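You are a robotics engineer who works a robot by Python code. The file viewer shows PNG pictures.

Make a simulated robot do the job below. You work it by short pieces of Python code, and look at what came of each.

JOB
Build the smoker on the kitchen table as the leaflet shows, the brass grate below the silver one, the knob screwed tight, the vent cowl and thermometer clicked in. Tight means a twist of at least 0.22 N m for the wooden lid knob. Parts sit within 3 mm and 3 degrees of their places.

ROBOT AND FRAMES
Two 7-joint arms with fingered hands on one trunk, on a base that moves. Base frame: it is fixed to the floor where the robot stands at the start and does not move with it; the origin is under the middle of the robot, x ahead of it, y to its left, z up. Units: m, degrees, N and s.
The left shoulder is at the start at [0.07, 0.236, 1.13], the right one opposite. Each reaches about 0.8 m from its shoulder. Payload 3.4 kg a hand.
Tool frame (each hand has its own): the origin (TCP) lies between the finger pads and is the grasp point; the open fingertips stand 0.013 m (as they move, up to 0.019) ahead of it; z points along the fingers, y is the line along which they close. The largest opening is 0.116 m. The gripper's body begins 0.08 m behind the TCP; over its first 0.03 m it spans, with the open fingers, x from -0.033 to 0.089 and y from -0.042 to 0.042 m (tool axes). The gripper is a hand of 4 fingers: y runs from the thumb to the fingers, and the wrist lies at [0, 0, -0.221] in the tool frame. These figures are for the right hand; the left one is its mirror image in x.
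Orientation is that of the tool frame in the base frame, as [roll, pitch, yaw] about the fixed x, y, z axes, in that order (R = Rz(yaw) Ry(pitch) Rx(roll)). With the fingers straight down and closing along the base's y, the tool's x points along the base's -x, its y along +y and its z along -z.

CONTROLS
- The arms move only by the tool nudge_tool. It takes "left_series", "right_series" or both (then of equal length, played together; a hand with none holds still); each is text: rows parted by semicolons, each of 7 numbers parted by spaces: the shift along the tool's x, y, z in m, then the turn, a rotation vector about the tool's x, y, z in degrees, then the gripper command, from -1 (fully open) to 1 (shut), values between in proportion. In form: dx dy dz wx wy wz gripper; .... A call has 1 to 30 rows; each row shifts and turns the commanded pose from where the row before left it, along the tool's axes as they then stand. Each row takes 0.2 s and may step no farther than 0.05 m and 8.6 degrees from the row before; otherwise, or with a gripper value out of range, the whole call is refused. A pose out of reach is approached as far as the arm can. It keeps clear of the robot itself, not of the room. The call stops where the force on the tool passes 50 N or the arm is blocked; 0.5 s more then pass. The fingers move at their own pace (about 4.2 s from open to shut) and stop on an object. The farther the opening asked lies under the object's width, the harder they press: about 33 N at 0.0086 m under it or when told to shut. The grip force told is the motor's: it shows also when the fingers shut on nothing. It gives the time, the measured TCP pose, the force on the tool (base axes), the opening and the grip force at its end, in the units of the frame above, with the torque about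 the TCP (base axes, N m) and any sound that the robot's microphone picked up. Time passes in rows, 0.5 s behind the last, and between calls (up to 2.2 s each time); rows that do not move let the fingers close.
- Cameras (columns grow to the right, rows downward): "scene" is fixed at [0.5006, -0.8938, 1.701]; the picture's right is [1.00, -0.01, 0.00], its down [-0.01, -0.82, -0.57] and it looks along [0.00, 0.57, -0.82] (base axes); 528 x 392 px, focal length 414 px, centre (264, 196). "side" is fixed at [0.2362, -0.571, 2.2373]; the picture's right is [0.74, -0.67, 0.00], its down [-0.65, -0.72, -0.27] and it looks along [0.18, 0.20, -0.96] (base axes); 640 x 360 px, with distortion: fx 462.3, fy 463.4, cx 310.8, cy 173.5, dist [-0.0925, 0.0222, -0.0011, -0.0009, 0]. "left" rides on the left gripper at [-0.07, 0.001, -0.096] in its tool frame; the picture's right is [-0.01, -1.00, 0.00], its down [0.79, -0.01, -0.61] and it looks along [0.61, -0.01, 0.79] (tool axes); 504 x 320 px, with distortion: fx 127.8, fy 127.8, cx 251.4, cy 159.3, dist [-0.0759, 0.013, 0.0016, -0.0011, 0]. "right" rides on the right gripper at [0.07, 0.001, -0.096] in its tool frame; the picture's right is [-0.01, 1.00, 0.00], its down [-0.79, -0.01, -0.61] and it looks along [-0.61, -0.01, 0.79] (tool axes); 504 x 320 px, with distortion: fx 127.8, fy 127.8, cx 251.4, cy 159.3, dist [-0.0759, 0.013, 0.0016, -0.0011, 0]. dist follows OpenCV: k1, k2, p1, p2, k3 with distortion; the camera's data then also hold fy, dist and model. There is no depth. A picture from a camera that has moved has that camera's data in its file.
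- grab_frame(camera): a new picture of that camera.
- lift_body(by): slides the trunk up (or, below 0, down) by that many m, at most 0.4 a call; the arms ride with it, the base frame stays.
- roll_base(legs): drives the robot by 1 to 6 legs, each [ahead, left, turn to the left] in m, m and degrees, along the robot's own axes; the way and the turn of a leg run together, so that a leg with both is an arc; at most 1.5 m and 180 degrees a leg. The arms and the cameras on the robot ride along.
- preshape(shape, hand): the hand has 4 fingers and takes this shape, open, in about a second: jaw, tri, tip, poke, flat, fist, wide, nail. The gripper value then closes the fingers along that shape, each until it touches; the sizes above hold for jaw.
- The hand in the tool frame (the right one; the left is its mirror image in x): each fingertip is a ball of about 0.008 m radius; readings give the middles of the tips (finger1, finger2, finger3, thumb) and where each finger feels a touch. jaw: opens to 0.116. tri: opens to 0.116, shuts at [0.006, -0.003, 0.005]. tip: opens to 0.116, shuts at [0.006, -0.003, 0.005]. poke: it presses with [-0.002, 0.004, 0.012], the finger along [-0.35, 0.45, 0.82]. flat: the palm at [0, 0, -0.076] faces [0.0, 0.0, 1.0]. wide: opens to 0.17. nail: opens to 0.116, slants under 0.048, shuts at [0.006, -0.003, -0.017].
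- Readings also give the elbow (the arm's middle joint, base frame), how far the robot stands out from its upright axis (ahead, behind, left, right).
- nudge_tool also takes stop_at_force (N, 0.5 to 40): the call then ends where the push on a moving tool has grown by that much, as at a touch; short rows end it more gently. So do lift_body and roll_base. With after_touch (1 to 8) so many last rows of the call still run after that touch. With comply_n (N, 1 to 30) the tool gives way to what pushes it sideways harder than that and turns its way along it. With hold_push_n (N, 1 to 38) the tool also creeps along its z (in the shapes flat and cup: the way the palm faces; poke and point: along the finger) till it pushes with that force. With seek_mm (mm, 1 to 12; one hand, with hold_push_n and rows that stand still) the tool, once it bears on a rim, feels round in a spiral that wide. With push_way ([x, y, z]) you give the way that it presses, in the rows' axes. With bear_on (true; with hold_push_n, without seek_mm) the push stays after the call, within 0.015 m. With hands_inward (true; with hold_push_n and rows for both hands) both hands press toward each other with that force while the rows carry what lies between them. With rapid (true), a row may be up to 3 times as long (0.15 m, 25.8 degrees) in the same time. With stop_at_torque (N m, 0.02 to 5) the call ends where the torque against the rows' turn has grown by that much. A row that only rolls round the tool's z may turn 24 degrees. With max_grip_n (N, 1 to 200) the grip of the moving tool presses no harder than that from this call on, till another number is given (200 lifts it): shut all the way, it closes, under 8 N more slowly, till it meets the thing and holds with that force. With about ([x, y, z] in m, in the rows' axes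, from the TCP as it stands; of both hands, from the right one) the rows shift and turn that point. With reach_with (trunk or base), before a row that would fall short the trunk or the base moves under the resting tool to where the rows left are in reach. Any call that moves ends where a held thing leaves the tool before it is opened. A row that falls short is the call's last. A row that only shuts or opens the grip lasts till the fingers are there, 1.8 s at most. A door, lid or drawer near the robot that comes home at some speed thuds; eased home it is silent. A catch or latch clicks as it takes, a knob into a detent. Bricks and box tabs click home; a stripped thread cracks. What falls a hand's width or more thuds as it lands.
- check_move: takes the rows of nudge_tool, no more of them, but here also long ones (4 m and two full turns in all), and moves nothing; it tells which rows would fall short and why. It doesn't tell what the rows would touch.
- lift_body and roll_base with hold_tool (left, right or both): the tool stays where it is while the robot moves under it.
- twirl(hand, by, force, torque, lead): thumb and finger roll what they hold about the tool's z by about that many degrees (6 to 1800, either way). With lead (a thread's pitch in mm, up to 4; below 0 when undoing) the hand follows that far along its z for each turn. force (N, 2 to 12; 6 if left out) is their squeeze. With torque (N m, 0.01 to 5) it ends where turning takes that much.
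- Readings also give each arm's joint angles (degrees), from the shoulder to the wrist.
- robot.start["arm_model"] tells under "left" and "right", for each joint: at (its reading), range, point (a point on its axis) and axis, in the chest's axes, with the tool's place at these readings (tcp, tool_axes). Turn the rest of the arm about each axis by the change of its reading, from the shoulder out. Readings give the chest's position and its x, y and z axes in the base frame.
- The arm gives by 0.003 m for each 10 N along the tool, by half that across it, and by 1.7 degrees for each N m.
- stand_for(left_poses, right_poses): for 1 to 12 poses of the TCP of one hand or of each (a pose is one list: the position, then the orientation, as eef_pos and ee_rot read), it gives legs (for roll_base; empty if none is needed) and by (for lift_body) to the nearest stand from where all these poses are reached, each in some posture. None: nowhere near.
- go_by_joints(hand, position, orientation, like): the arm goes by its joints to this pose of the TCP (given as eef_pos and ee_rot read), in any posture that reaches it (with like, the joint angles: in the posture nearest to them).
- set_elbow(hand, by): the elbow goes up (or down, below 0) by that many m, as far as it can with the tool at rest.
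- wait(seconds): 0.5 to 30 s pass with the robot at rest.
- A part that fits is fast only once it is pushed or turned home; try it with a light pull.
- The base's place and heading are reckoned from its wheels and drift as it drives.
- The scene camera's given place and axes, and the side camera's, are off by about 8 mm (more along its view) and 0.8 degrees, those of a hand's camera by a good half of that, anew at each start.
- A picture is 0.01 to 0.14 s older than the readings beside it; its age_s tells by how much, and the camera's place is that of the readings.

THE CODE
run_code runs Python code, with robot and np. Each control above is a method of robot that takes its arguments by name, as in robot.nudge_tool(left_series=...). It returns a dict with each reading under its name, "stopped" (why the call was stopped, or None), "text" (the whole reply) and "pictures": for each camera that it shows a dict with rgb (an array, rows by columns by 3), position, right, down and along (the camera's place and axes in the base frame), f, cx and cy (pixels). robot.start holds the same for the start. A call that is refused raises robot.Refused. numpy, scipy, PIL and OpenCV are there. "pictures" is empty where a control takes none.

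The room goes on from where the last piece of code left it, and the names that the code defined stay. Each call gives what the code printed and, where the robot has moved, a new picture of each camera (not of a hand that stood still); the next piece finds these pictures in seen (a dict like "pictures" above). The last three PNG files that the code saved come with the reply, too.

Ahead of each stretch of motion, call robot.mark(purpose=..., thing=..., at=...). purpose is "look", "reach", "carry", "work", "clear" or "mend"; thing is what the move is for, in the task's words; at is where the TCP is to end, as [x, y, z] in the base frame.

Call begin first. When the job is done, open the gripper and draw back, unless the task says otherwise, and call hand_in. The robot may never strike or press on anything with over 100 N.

Request:
begin()

```text
The code runs in /workdir/runs/start0.
clock: 0.0
left_eef_pos: [0.4082, -0.0507, 1.1085]
left_ee_rot: [179.9, 0.0, 180.0]
left_ft_force: [0.8, 0.4, 0.1]
left_ft_torque: [-0.01, -0.01, 0.01]
left_grip_width: 0.116
left_finger_force: 0.0
left_shape: jaw
left_fingertips: [[-0.0194, 0.0662, 0.0051], [0.0194, 0.0662, 0.0046], [0.019, -0.0663, 0.0048], [-0.0195, -0.0664, 0.0049]]
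left_joint angles: [103.3, 1.7, -68.1, 78.0, -80.8, 114.1, -9.2]
left_elbow: [0.3319, 0.2198, 1.2028]
right_eef_pos: [0.3072, -0.4084, 1.0444]
right_ee_rot: [179.9, -0.1, 179.8]
right_ft_force: [-0.1, 0.5, -0.5]
right_ft_torque: [0.0, -0.01, 0.02]
right_grip_width: 0.1159
right_finger_force: 0.2
right_shape: jaw
right_fingertips: [[0.0187, 0.0655, 0.0053], [-0.0189, 0.0655, 0.0047], [-0.019, -0.0656, 0.0048], [0.0193, -0.0663, 0.0045]]
right_joint angles: [26.9, 138.1, -23.3, 124.2, -48.3, 77.0, 98.0]
right_elbow: [0.0035, -0.4262, 1.3165]
trunk travel left (down, up): [-0.636, 0.304]
robot x, y, heading: [0.0037, 0.0025, -0.1]
stands out: [0.504, 0.263, 0.297, 0.498]
chest position: [0.0029, -0.002, 1.1305]
chest axes: [[1.0, 0.0, -0.0019], [0.0, 1.0, 0.0015], [0.0019, -0.0015, 1.0]]
at 0 s; pictures: scene, right, left, side
```

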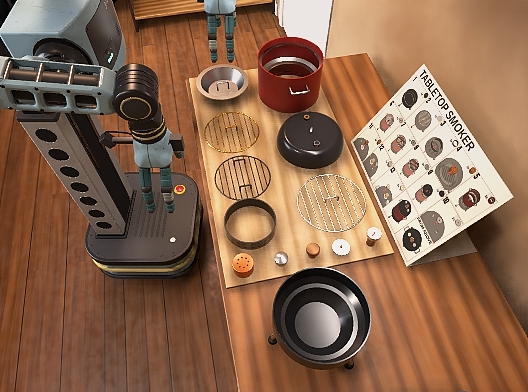

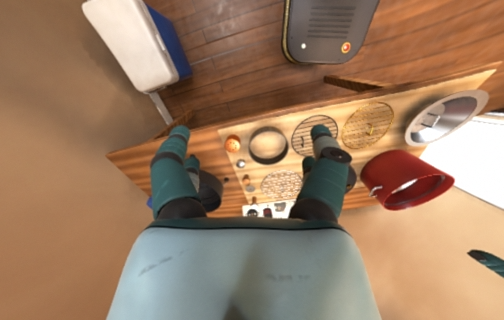

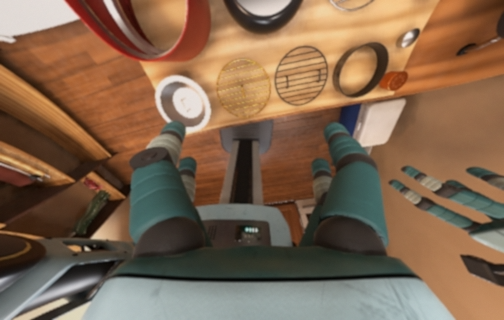

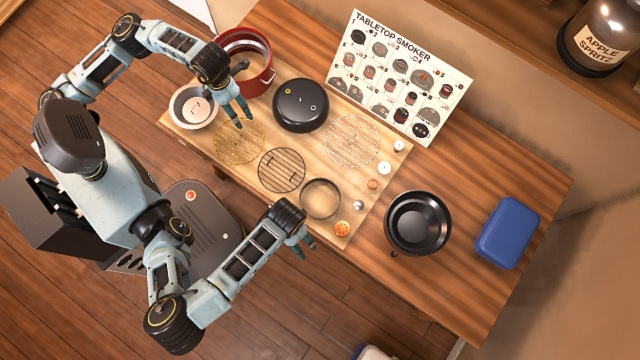

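```python
from PIL import Image
import cv2, os, json
print(robot.start.keys())
P=robot.start['pictures']
for k,v in P.items():
    print(k,{kk:(vv if kk!='rgb' else vv.shape) for kk,vv in v.items()})
def crop(img,box,s,name):
    im=Image.fromarray(img).crop(box); im=im.resize((im.width*s,im.height*s),Image.LANCZOS); im.save(name); return im
crop(P['scene']['rgb'],(340,55,528,275),6,'a.png')
crop(P['side']['rgb'],(315,0,485,155),8,'b.png')
print(robot.start['arm_model'])
print([m for m in dir(robot) if not m.startswith('_')])
```

```text
dict_keys(['stopped', 'text', 'clock', 'left_eef_pos', 'left_ee_rot', 'left_ft_force', 'left_ft_torque', 'left_grip_width', 'left_finger_force', 'left_shape', 'left_fingertips', 'left_joint angles', 'left_elbow', 'right_eef_pos', 'right_ee_rot', 'right_ft_force', 'right_ft_torque', 'right_grip_width', 'right_finger_force', 'right_shape', 'right_fingertips', 'right_joint angles', 'right_elbow', 'trunk travel left (down, up)', 'robot x, y, heading', 'stands out', 'chest position', 'chest axes', 'pictures', 'arm_model'])
scene {'position': array([ 0.5006, -0.8938,  1.701 ]), 'right': array([ 1.    , -0.0071,  0.    ]), 'down': array([-0.0058, -0.8248, -0.5653]), 'along': array([ 0.004 ,  0.5653, -0.8249]), 'f': 413.9, 'cx': 264.0, 'cy': 196.0, 'age_s': 0.04, 'rgb': (392, 528, 3)}
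right {'position': array([ 0.239 , -0.4077,  1.1399]), 'right': array([ 1.190e-02,  9.999e-01, -4.000e-04]), 'down': array([ 0.7958, -0.0092,  0.6055]), 'along': array([ 0.6055, -0.0075, -0.7958]), 'f': 127.8, 'cx': 251.4, 'cy': 159.3, 'fy': 127.8, 'dist': array([-0.0759,  0.013 ,  0.0016, -0.0011,  0.    ]), 'model': 'radial', 'age_s': 0.039, 'rgb': (320, 504, 3)}
left {'position': array([ 0.4781, -0.0506,  1.2044]), 'right': array([ 9.9e-03, -1.0e+00, -8.0e-04]), 'down': array([-0.7953, -0.0083,  0.6063]), 'along': array([-0.6063, -0.0053, -0.7953]), 'f': 127.8, 'cx': 251.4, 'cy': 159.3, 'fy': 127.8, 'dist': array([-0.0759,  0.013 ,  0.0016, -0.0011,  0.    ]), 'model': 'radial', 'age_s': 0.031, 'rgb': (320, 504, 3)}
side {'position': array([ 0.2362, -0.571 ,  2.2373]), 'right': array([ 0.7428, -0.6695,  0.    ]), 'down': array([-0.6455, -0.7162, -0.2652]), 'along': array([ 0.1775,  0.197 , -0.9642]), 'f': 462.3, 'cx': 310.8, 'cy': 173.5, 'fy': 463.4, 'dist': array([-0.0925,  0.0222, -0.0011, -0.0009,  0.    ]), 'model': 'radial', 'age_s': 0.03, 'rgb': (360, 640, 3)}
{'left': {'at': [103.26, 1.75, -68.09, 78.02, -80.76, 114.12, -9.17], 'range': [[-66.0, 170.0], [-23.0, 147.0], [-147.0, 147.0], [2.0, 144.0], [-164.0, 164.0], [-115.0, 115.0], [-172.0, 172.0]], 'point': [[0.0678, 0.1709, 0.0], [0.0678, 0.2378, -0.0001], [0.1476, 0.2403, 0.0188], [0.3321, 0.2197, 0.0737], [0.3737, 0.1386, 0.1179], [0.4035, -0.0472, 0.2027], [0.4037, -0.0473, 0.1477]], 'axis': [[0.0, -1.0, 0.0015], [-0.2313, 0.0015, 0.9729], [-0.9724, -0.0308, -0.2312], [0.2257, -0.3744, -0.8994], [-0.1443, 0.9002, -0.411], [0.9872, 0.1595, 0.0027], [-0.0031, 0.002, 1.0]], 'slides': [False, False, False, False, False, False, False], 'tcp': [0.4042, -0.0476, -0.0187], 'tool_axes': [[-1.0, -0.0002, -0.0031],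 [-0.0002, 1.0, -0.002], [0.0031, -0.002, -1.0]]}, 'right': {'at': [26.92, 138.07, -23.34, 124.23, -48.28, 76.98, 98.0], 'range': [[-66.0, 170.0], [-23.0, 147.0], [-147.0, 147.0], [2.0, 144.0], [-164.0, 164.0], [-115.0, 115.0], [-172.0, 172.0]], 'point': [[0.0678, -0.1675, 0.0005], [0.0678, -0.2344, 0.0006], [0.0401, -0.2891, 0.055], [0.0022, -0.4253, 0.1873], [0.1032, -0.433, 0.1843], [0.3025, -0.4058, 0.1383], [0.3026, -0.406, 0.0833]], 'axis': [[0.0, -1.0, 0.0015], [-0.8908, -0.0007, -0.4544], [-0.3381, -0.6672, 0.6637], [0.074, 0.6842, 0.7255], [0.9659, 0.1319, -0.223], [-0.1361, 0.9907, -0.0032], [0.0028, -0.0028, -1.0]], 'slides': [False, False, False, False, False, False, False], 'tcp': [0.3031, -0.4064, -0.0831], 'tool_axes': [[-1.0, 0.0032, -0.0028], [0.0032, 1.0, -0.0028], [0.0028, -0.0028, -1.0]]}}
['Refused', 'start']
at 0 s; pictures: a.png, b.png
```

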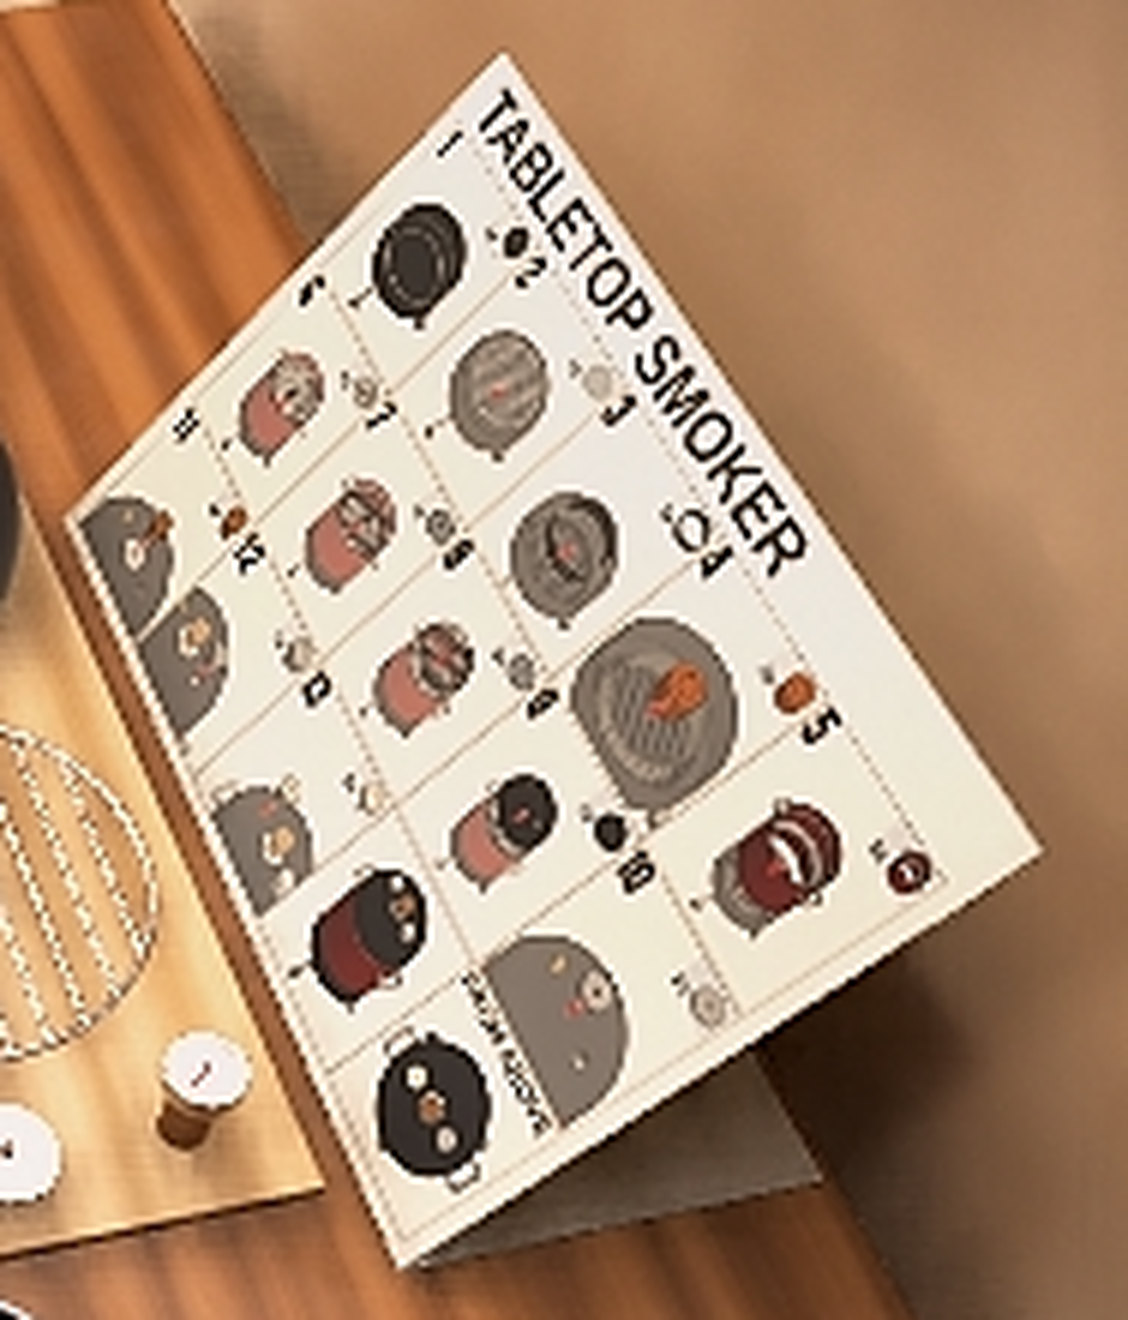

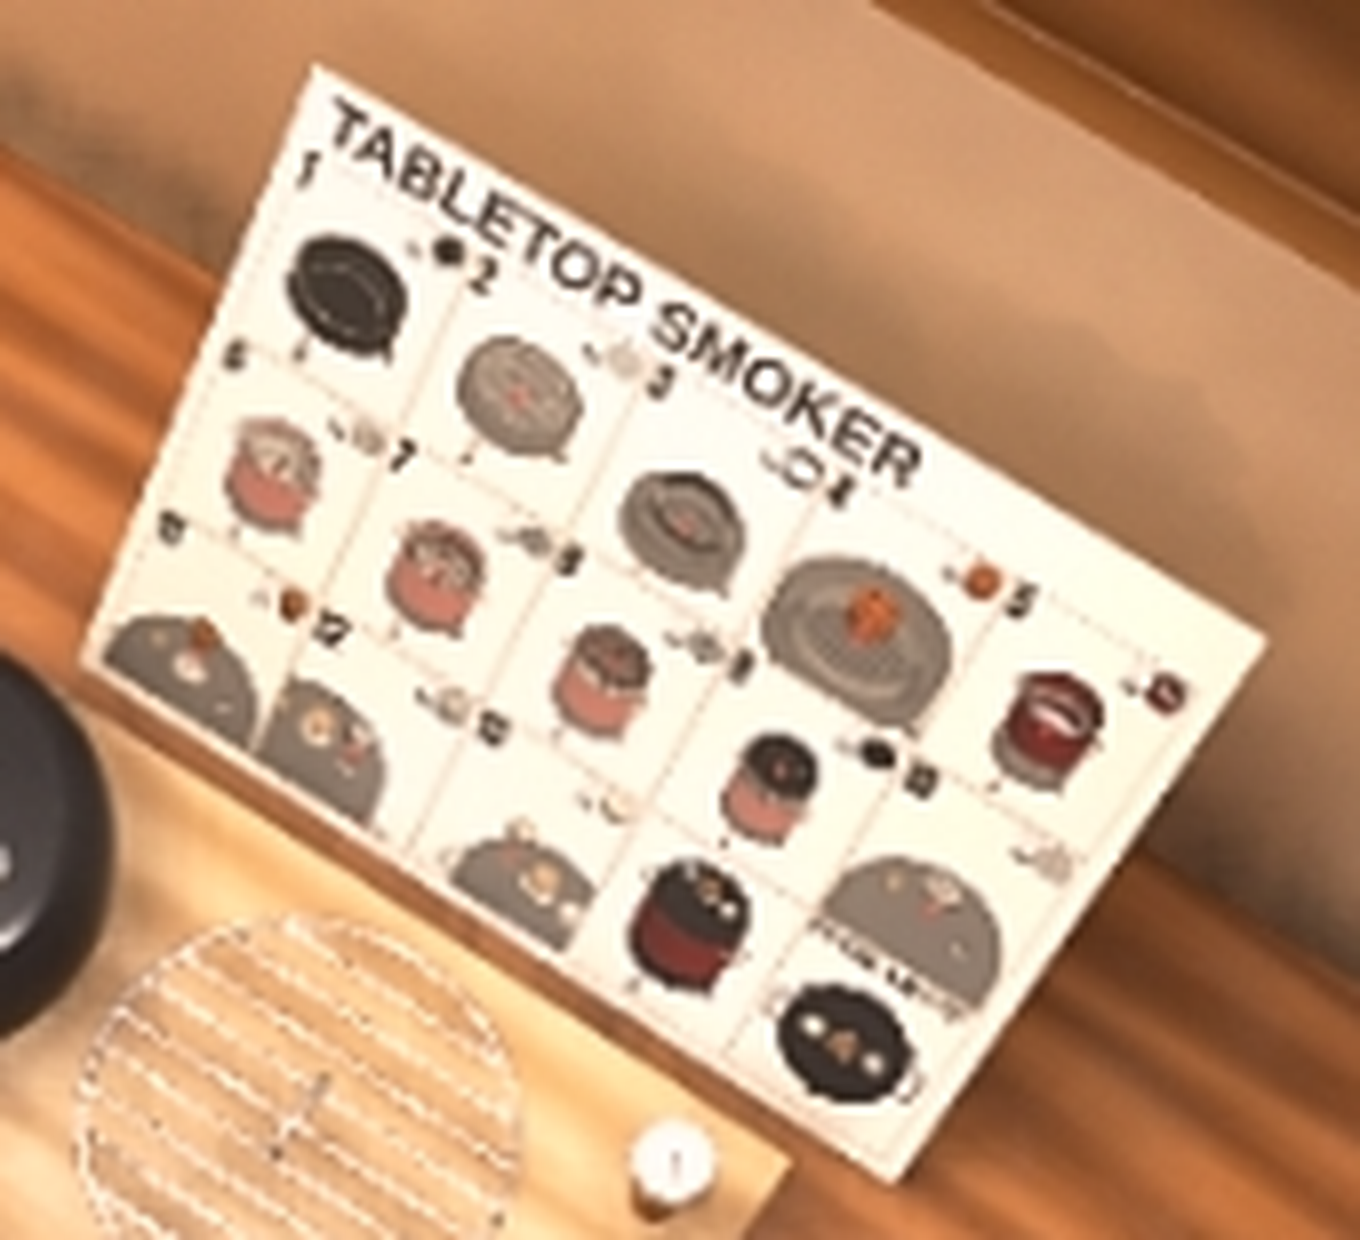

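```python
import time
def avg(cam,n=6):
    fr=[robot.grab_frame(camera=cam) for i in range(n)]
    p=dict(fr[-1]['pictures'][cam]); st=np.stack([f['pictures'][cam]['rgb'].astype(float) for f in fr])
    p['rgb']=st.mean(0).round().astype(np.uint8); p['sd']=st.std(0).mean(); p['clock']=fr[-1].get('clock')
    return p
t=time.time()
S0=avg('scene'); D0=avg('side'); print(S0['sd'], D0['sd'], S0['clock'], time.time()-t)
src=np.float32([[503,53],[1042,850],[400,1270],[65,518]])/6+np.float32([340,55])-0.5
dst=np.float32([[0,0],[1500,0],[1500,1050],[0,1050]])
H=cv2.getPerspectiveTransform(src,dst)
Image.fromarray(cv2.warpPerspective(S0['rgb'],H,(1500,1050),flags=cv2.INTER_CUBIC)).save('a.png')
crop(S0['rgb'],(185,25,400,220),6,'b.png')
crop(S0['rgb'],(205,150,420,385),6,'c.png')
```

```text
0.6568597922231424 0.6553885302153152 None 3.379912853240967
at 0 s; pictures: a.png, b.png, c.png
```

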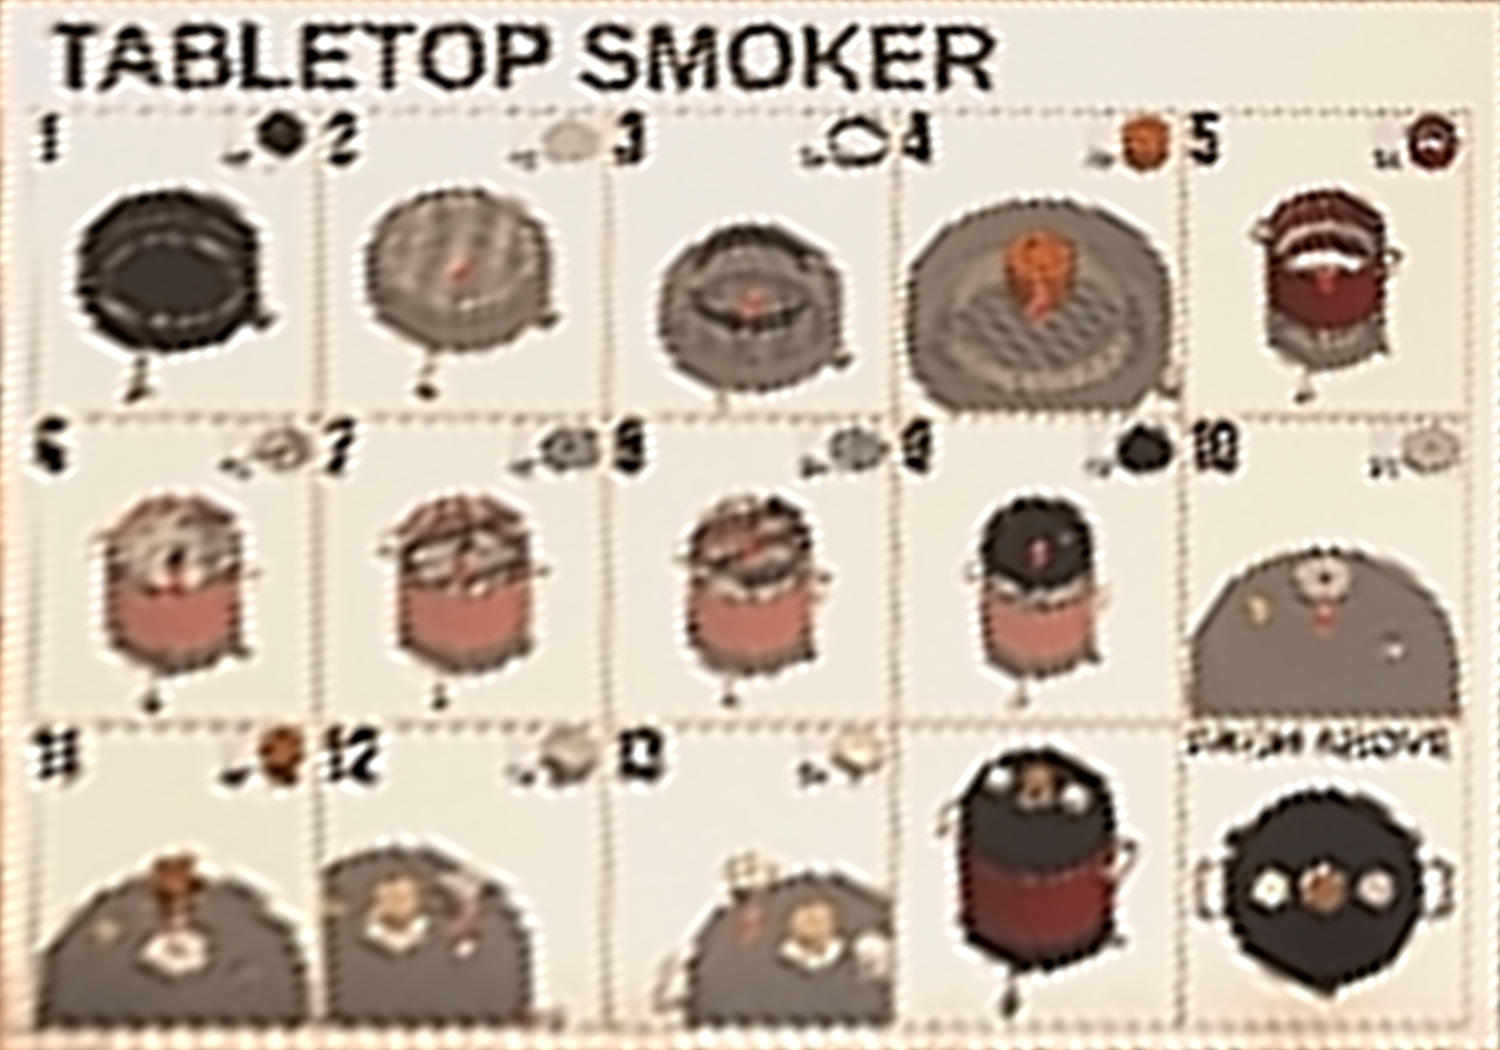

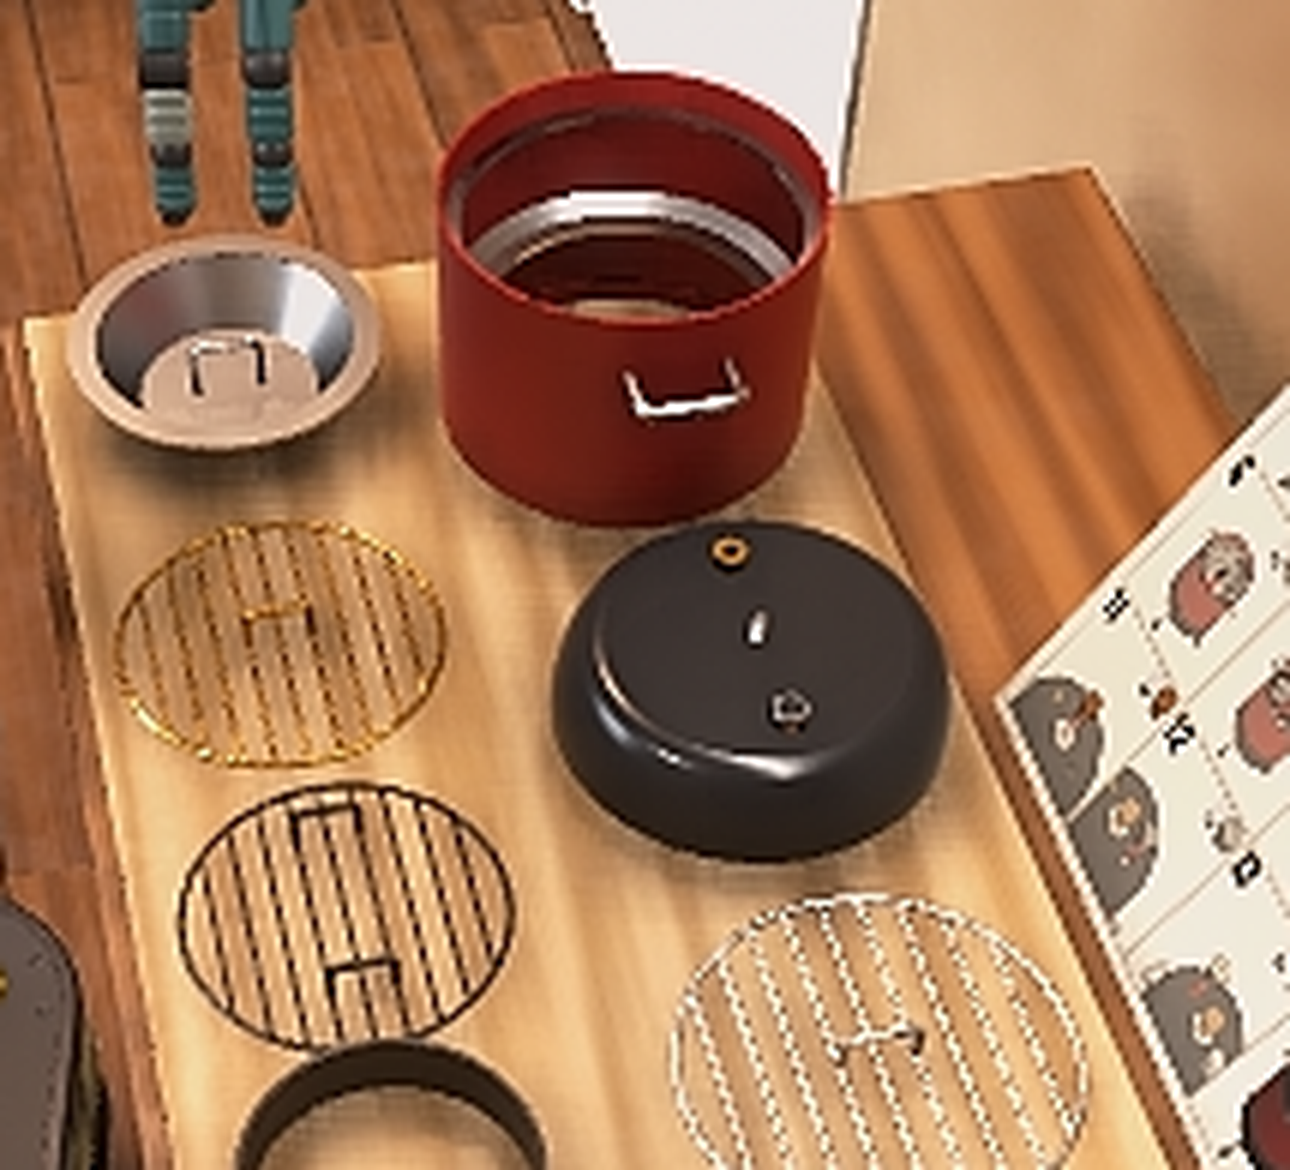

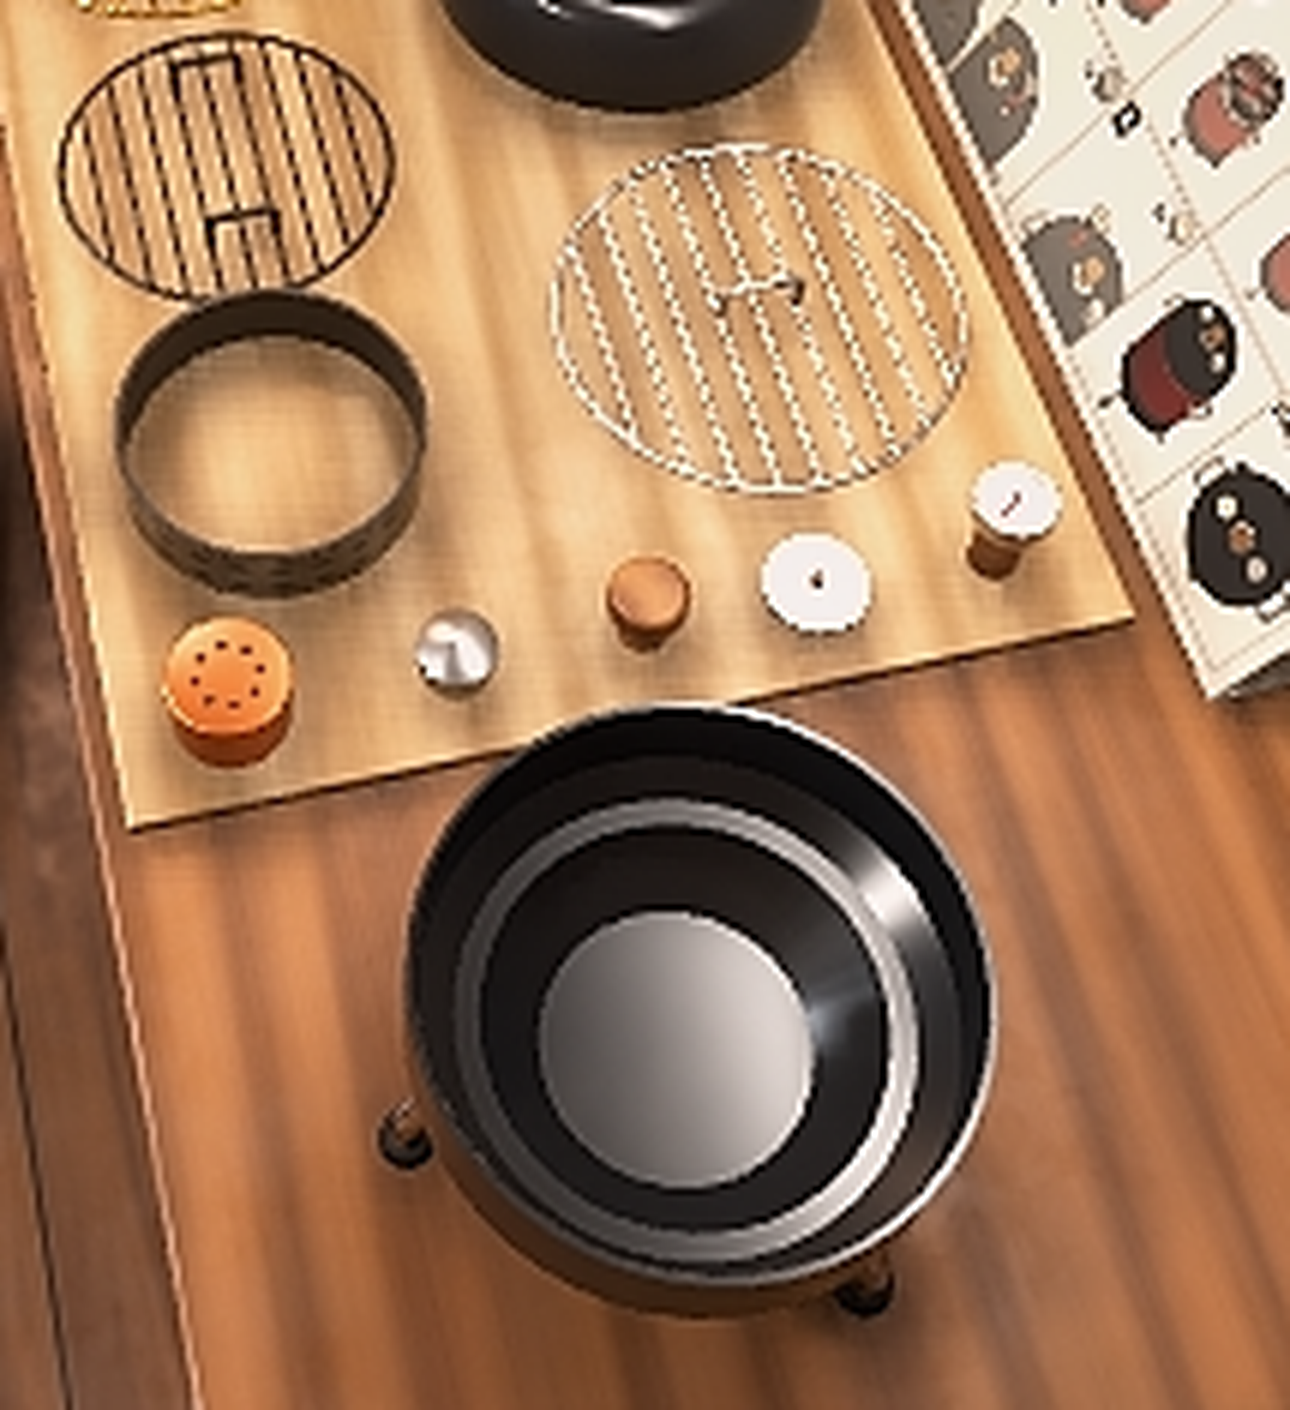

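```python
L0=avg('left',3); R0=avg('right',3)
crop(D0['rgb'],(150,10,420,230),5,'a.png')
crop(D0['rgb'],(280,110,480,280),7,'b.png')
crop(L0['rgb'],(50,0,504,150),4,'c.png')
```

```text
at 0 s; pictures: a.png, b.png, c.png
```

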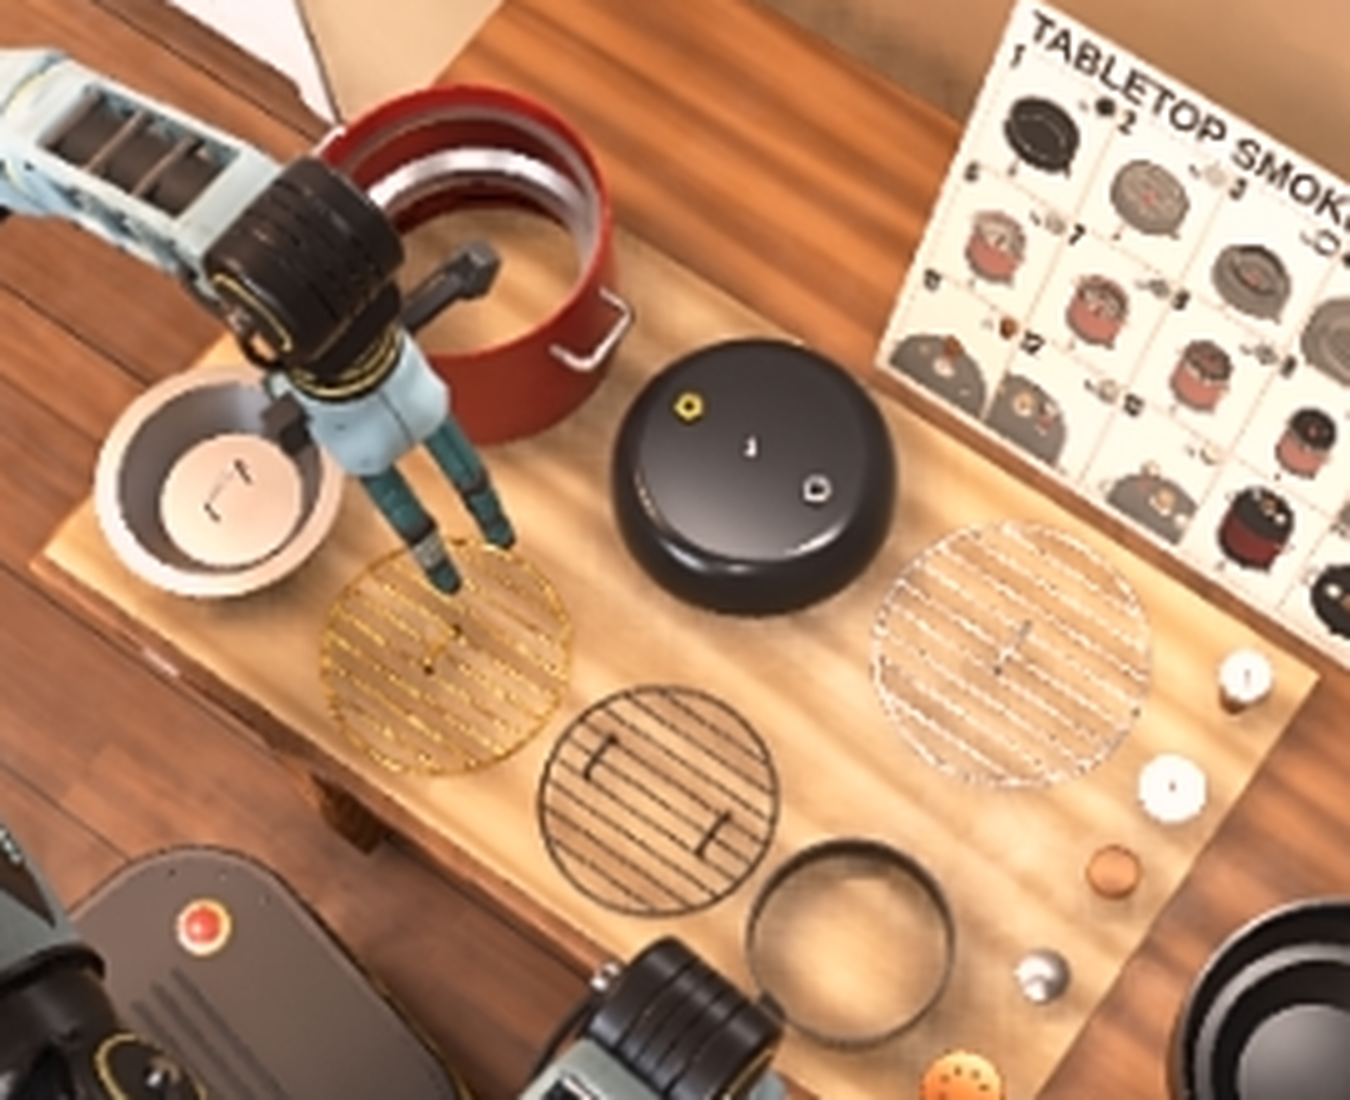

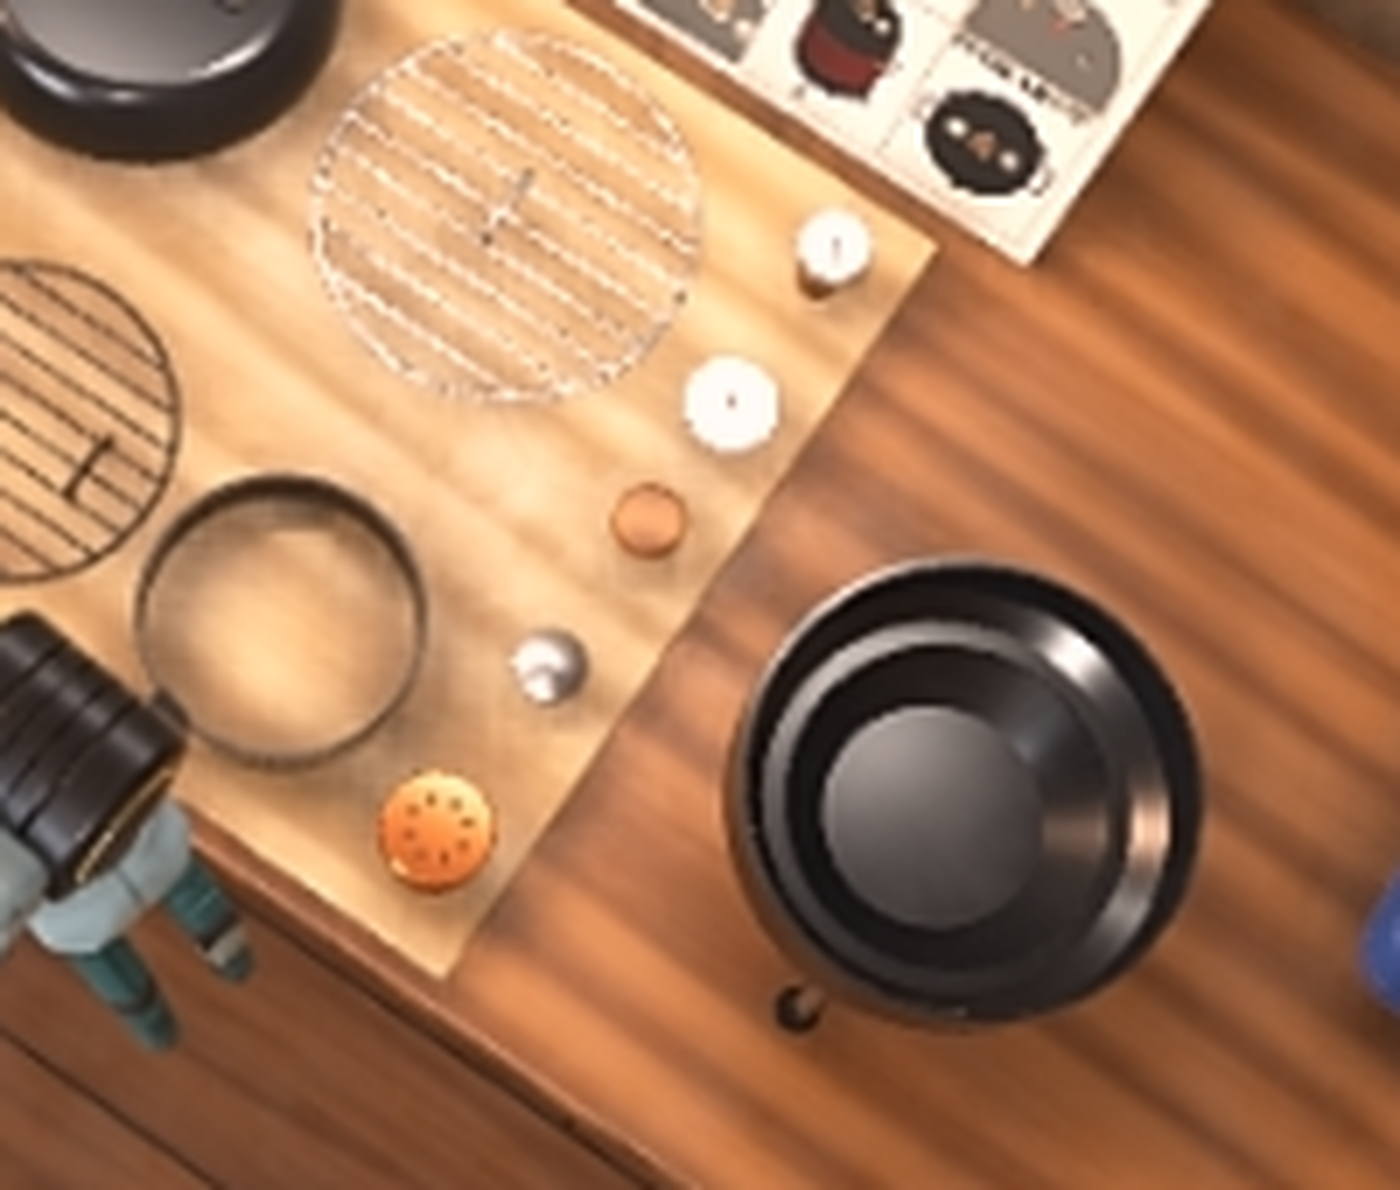

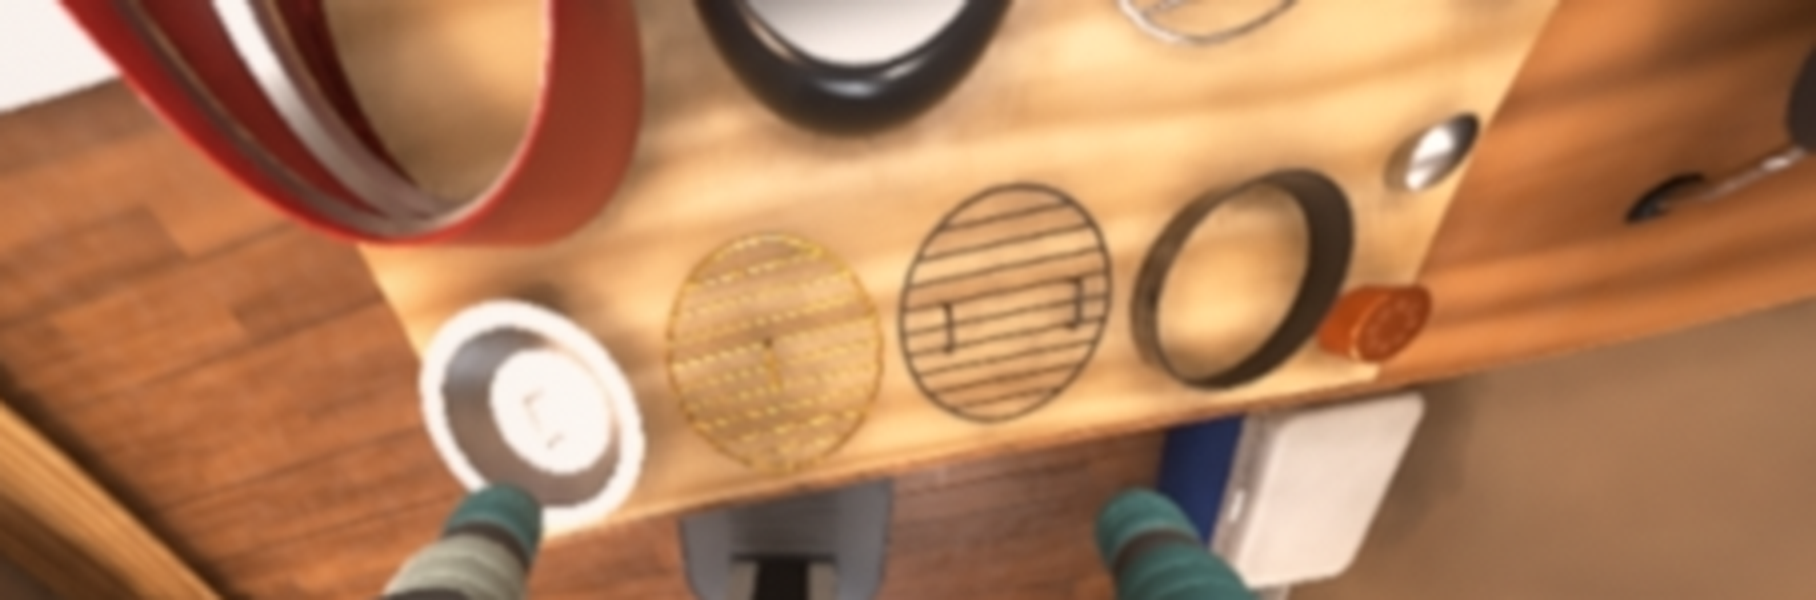

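```python
from scipy.spatial.transform import Rotation as Rot, Slerp
from scipy.optimize import least_squares
np.set_printoptions(precision=4,suppress=True,linewidth=160)
class Cam:
    def __init__(s,p,dp=None):
        s.pos=np.array(p['position'],float)
        M=np.array([p['right'],p['down'],p['along']],float); u,_,vt=np.linalg.svd(M); s.M=u@vt
        s.K=np.array([[p['f'],0,p['cx']],[0,p.get('fy',p['f']),p['cy']],[0,0,1]],float)
        s.dist=np.array(p.get('dist',np.zeros(5)),float); s.rgb=p.get('rgb')
        if dp is not None:  # correction in camera axes
            s.pos=s.pos+s.M.T@dp[:3]; s.M=Rot.from_rotvec(dp[3:6]).as_matrix()@s.M
    def proj(s,X):
        X=np.asarray(X,float); c=(X-s.pos)@s.M.T; x=c[...,0]/c[...,2]; y=c[...,1]/c[...,2]
        k1,k2,p1,p2,k3=s.dist; r2=x*x+y*y; g=1+k1*r2+k2*r2**2+k3*r2**3
        xd=x*g+2*p1*x*y+p2*(r2+2*x*x); yd=y*g+p1*(r2+2*y*y)+2*p2*x*y
        return np.stack([s.K[0,0]*xd+s.K[0,2],s.K[1,1]*yd+s.K[1,2]],-1)
    def ray(s,uv):
        uv=np.asarray(uv,float)
        n=cv2.undistortPointsIter(uv.reshape(-1,1,2),s.K,s.dist,None,None,(cv2.TERM_CRITERIA_COUNT,200,0)).reshape(-1,2)
        d=np.c_[n,np.ones(len(n))]@s.M; d/=np.linalg.norm(d,axis=1)[:,None]
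        return d.reshape(uv.shape[:-1]+(3,))
    def onz(s,uv,z):
        d=s.ray(uv); return s.pos+d*((z-s.pos[2])/d[...,2])[...,None]
def tri(obs):
    A=np.zeros((3,3));b=np.zeros(3)
    for c,uv in obs:
        d=c.ray(uv); Q=np.eye(3)-np.outer(d,d); A+=Q;b+=Q@c.pos
    X=np.linalg.solve(A,b)
    r=least_squares(lambda X:np.concatenate([c.proj(X)-uv for c,uv in obs]),X)
    return r.x,r.fun
def px(x,y,box,s): return np.array([box[0]+x/s-0.5,box[1]+y/s-0.5])
def Rm(rpy): return Rot.from_euler('xyz',rpy,degrees=True).as_matrix()
sb=lambda x,y:px(x,y,(185,25),6); sc=lambda x,y:px(x,y,(205,150),6); sa=lambda x,y:px(x,y,(340,55),6)
da=lambda x,y:px(x,y,(150,10),5); db=lambda x,y:px(x,y,(280,110),7); dl=lambda x,y:px(x,y,(315,0),8)
lc=lambda x,y:px(x,y,(50,0),4)
cs,cd,cl,cr=Cam(S0),Cam(D0),Cam(L0),Cam(R0)
F={'board_nr':(sc(130,828),db(445,978),lc(1378,378)),'board_fr':(sc(1133,615),db(938,246),None),'board_nl':(sb(25,320),da(43,553),None),
'brass_sock':(sb(730,549),da(689,406),None),'vent_sock':(sb(790,706),da(817,488),None),'box':(sc(228,675),db(437,829),None),'knob':(sc(649,594),db(650,520),None),
'disc':(sc(817,582),db(731,403),None),'therm':(sc(1015,500),db(835,246),None),'cowl':(sc(457,648),db(549,665),lc(1440,151)),
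'leaf_tl':(sa(503,53),dl(316,64),None),'leaf_tr':(sa(1042,850),dl(1268,639),None),'leaf_br':(sa(400,1270),dl(893,1186),None),'leaf_bl':(sa(65,518),dl(79,660),None),
'h1':(sb(326,811),da(601,752),lc(949,328)),'h2':(sb(363,964),da(714,828),lc(1079,303)),'hb':(sb(279,612),da(444,644),None),'hs':(sb(876,1036),da(1014,645),None),'hp':(sb(227,345),da(224,483),None)}
for k,(a,b,c) in F.items():
    print(k,*tri([(cs,a),(cd,b)]), tri([(cs,a),(cd,b),(cl,c)]) if c is not None else '')
st=robot.start
def tips(r,h): return np.array(r[h+'_eef_pos'])+np.array(r[h+'_fingertips'])@Rm(r[h+'_ee_rot']).T
from PIL import ImageDraw
def show(cam,box,s,name,pts=(),curves=(),gamma=1):
    img=cam.rgb if gamma==1 else (255*(cam.rgb/255.)**gamma).astype(np.uint8)
    im=Image.fromarray(img).crop(box); im=im.resize((im.width*s,im.height*s),Image.BICUBIC); d=ImageDraw.Draw(im)
    f=lambda X:(cam.proj(X)+0.5-np.array(box[:2]))*s
    for X in pts:
        u,v=f(X); d.line([u-6,v,u+6,v],fill=(0,255,0)); d.line([u,v-6,u,v+6],fill=(0,255,0))
    for C in curves:
        for u,v in f(C): d.ellipse([u-1,v-1,u+1,v+1],fill=(0,255,255))
    if name: im.save(name)
    return im
def side_by(ims,name):
    W=sum(i.width for i in ims);Hh=max(i.height for i in ims);o=Image.new('RGB',(W,Hh));x=0
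    for i in ims:o.paste(i,(x,0));x+=i.width
    o.save(name)
T=np.r_[tips(st,'left'),tips(st,'right')]
side_by([show(cs,(195,10,250,75),10,None,T),show(cs,(130,160,190,225),10,None,T)],'a.png')
side_by([show(cd,(210,85,270,140),10,None,T),show(cd,(275,215,335,270),10,None,T)],'b.png')
show(cr,(130,70,504,240),4,'c.png',T[4:])
```

```text
board_nr [ 0.4149 -0.5238  0.7845] [-0.07    0.0399  0.033  -0.1041] (array([ 0.418 , -0.5217,  0.7759]), array([ 1.5709,  0.602 ,  0.1287, -0.9635, -0.2318,  2.6612]))
board_fr [ 0.8266 -0.4289  0.7737] [ 0.4632 -0.1607 -0.4165  0.5305] 
board_nl [0.2494 0.2211 0.7754] [-1.653   0.8117  0.7798 -1.7032] 
brass_sock [ 0.628  -0.0219  0.8384] [-0.5276  0.2052  0.3597 -0.5392] 
vent_sock [ 0.6503 -0.1224  0.8379] [-0.1843  0.0716  0.1307 -0.1951] 
box [ 0.4531 -0.4744  0.8168] [-0.1133  0.0604  0.0605 -0.1596] 
knob [ 0.6213 -0.4363  0.8095] [ 0.2073 -0.0914 -0.146   0.2626] 
disc [ 0.6944 -0.4192  0.7862] [ 0.3264 -0.1328 -0.2503  0.3957] 
therm [ 0.7712 -0.4015  0.8226] [ 0.446  -0.1615 -0.3833  0.5156] 
cowl [ 0.5441 -0.4529  0.7956] [ 0.1255 -0.0607 -0.078   0.1666] (array([ 0.5502, -0.4514,  0.7929]), array([ 2.567 , -0.1222,  0.9019, -1.2371,  0.2337,  2.7956]))
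leaf_tl [ 0.9129 -0.0198  1.0205] [-0.3101  0.0792  0.2941 -0.2841] 
leaf_tr [ 1.0046 -0.4285  1.0168] [ 0.6696 -0.1287 -0.8836  0.6724] 
leaf_br [ 0.8529 -0.4647  0.7681] [ 0.4666 -0.1574 -0.4367  0.5371] 
leaf_bl [ 0.7647 -0.0569  0.7694] [-0.3372  0.1189  0.2557 -0.3373] 
h1 [ 0.4339 -0.1531  0.8002] [-0.4586  0.2196  0.2541 -0.5307] (array([ 0.4378, -0.1507,  0.7951]), array([ 1.0432,  0.6921,  0.8086, -1.3682, -0.2052,  2.1025]))
h2 [ 0.4537 -0.2411  0.8002] [-0.1831  0.0888  0.103  -0.2208] (array([ 0.4576, -0.2397,  0.7968]), array([ 1.3337,  0.4013,  0.761 , -1.0463, -0.2365,  2.1392]))
hb [ 0.4063 -0.027   0.8012] [-0.7592  0.3575  0.4113 -0.8327] 
hs [ 0.6811 -0.2806  0.7996] [ 0.3233 -0.128  -0.2399  0.3657] 
hp [0.3699 0.1585 0.8107] [-1.358   0.624   0.7159 -1.3882]
at 0 s; pictures: a.png, b.png, c.png
```

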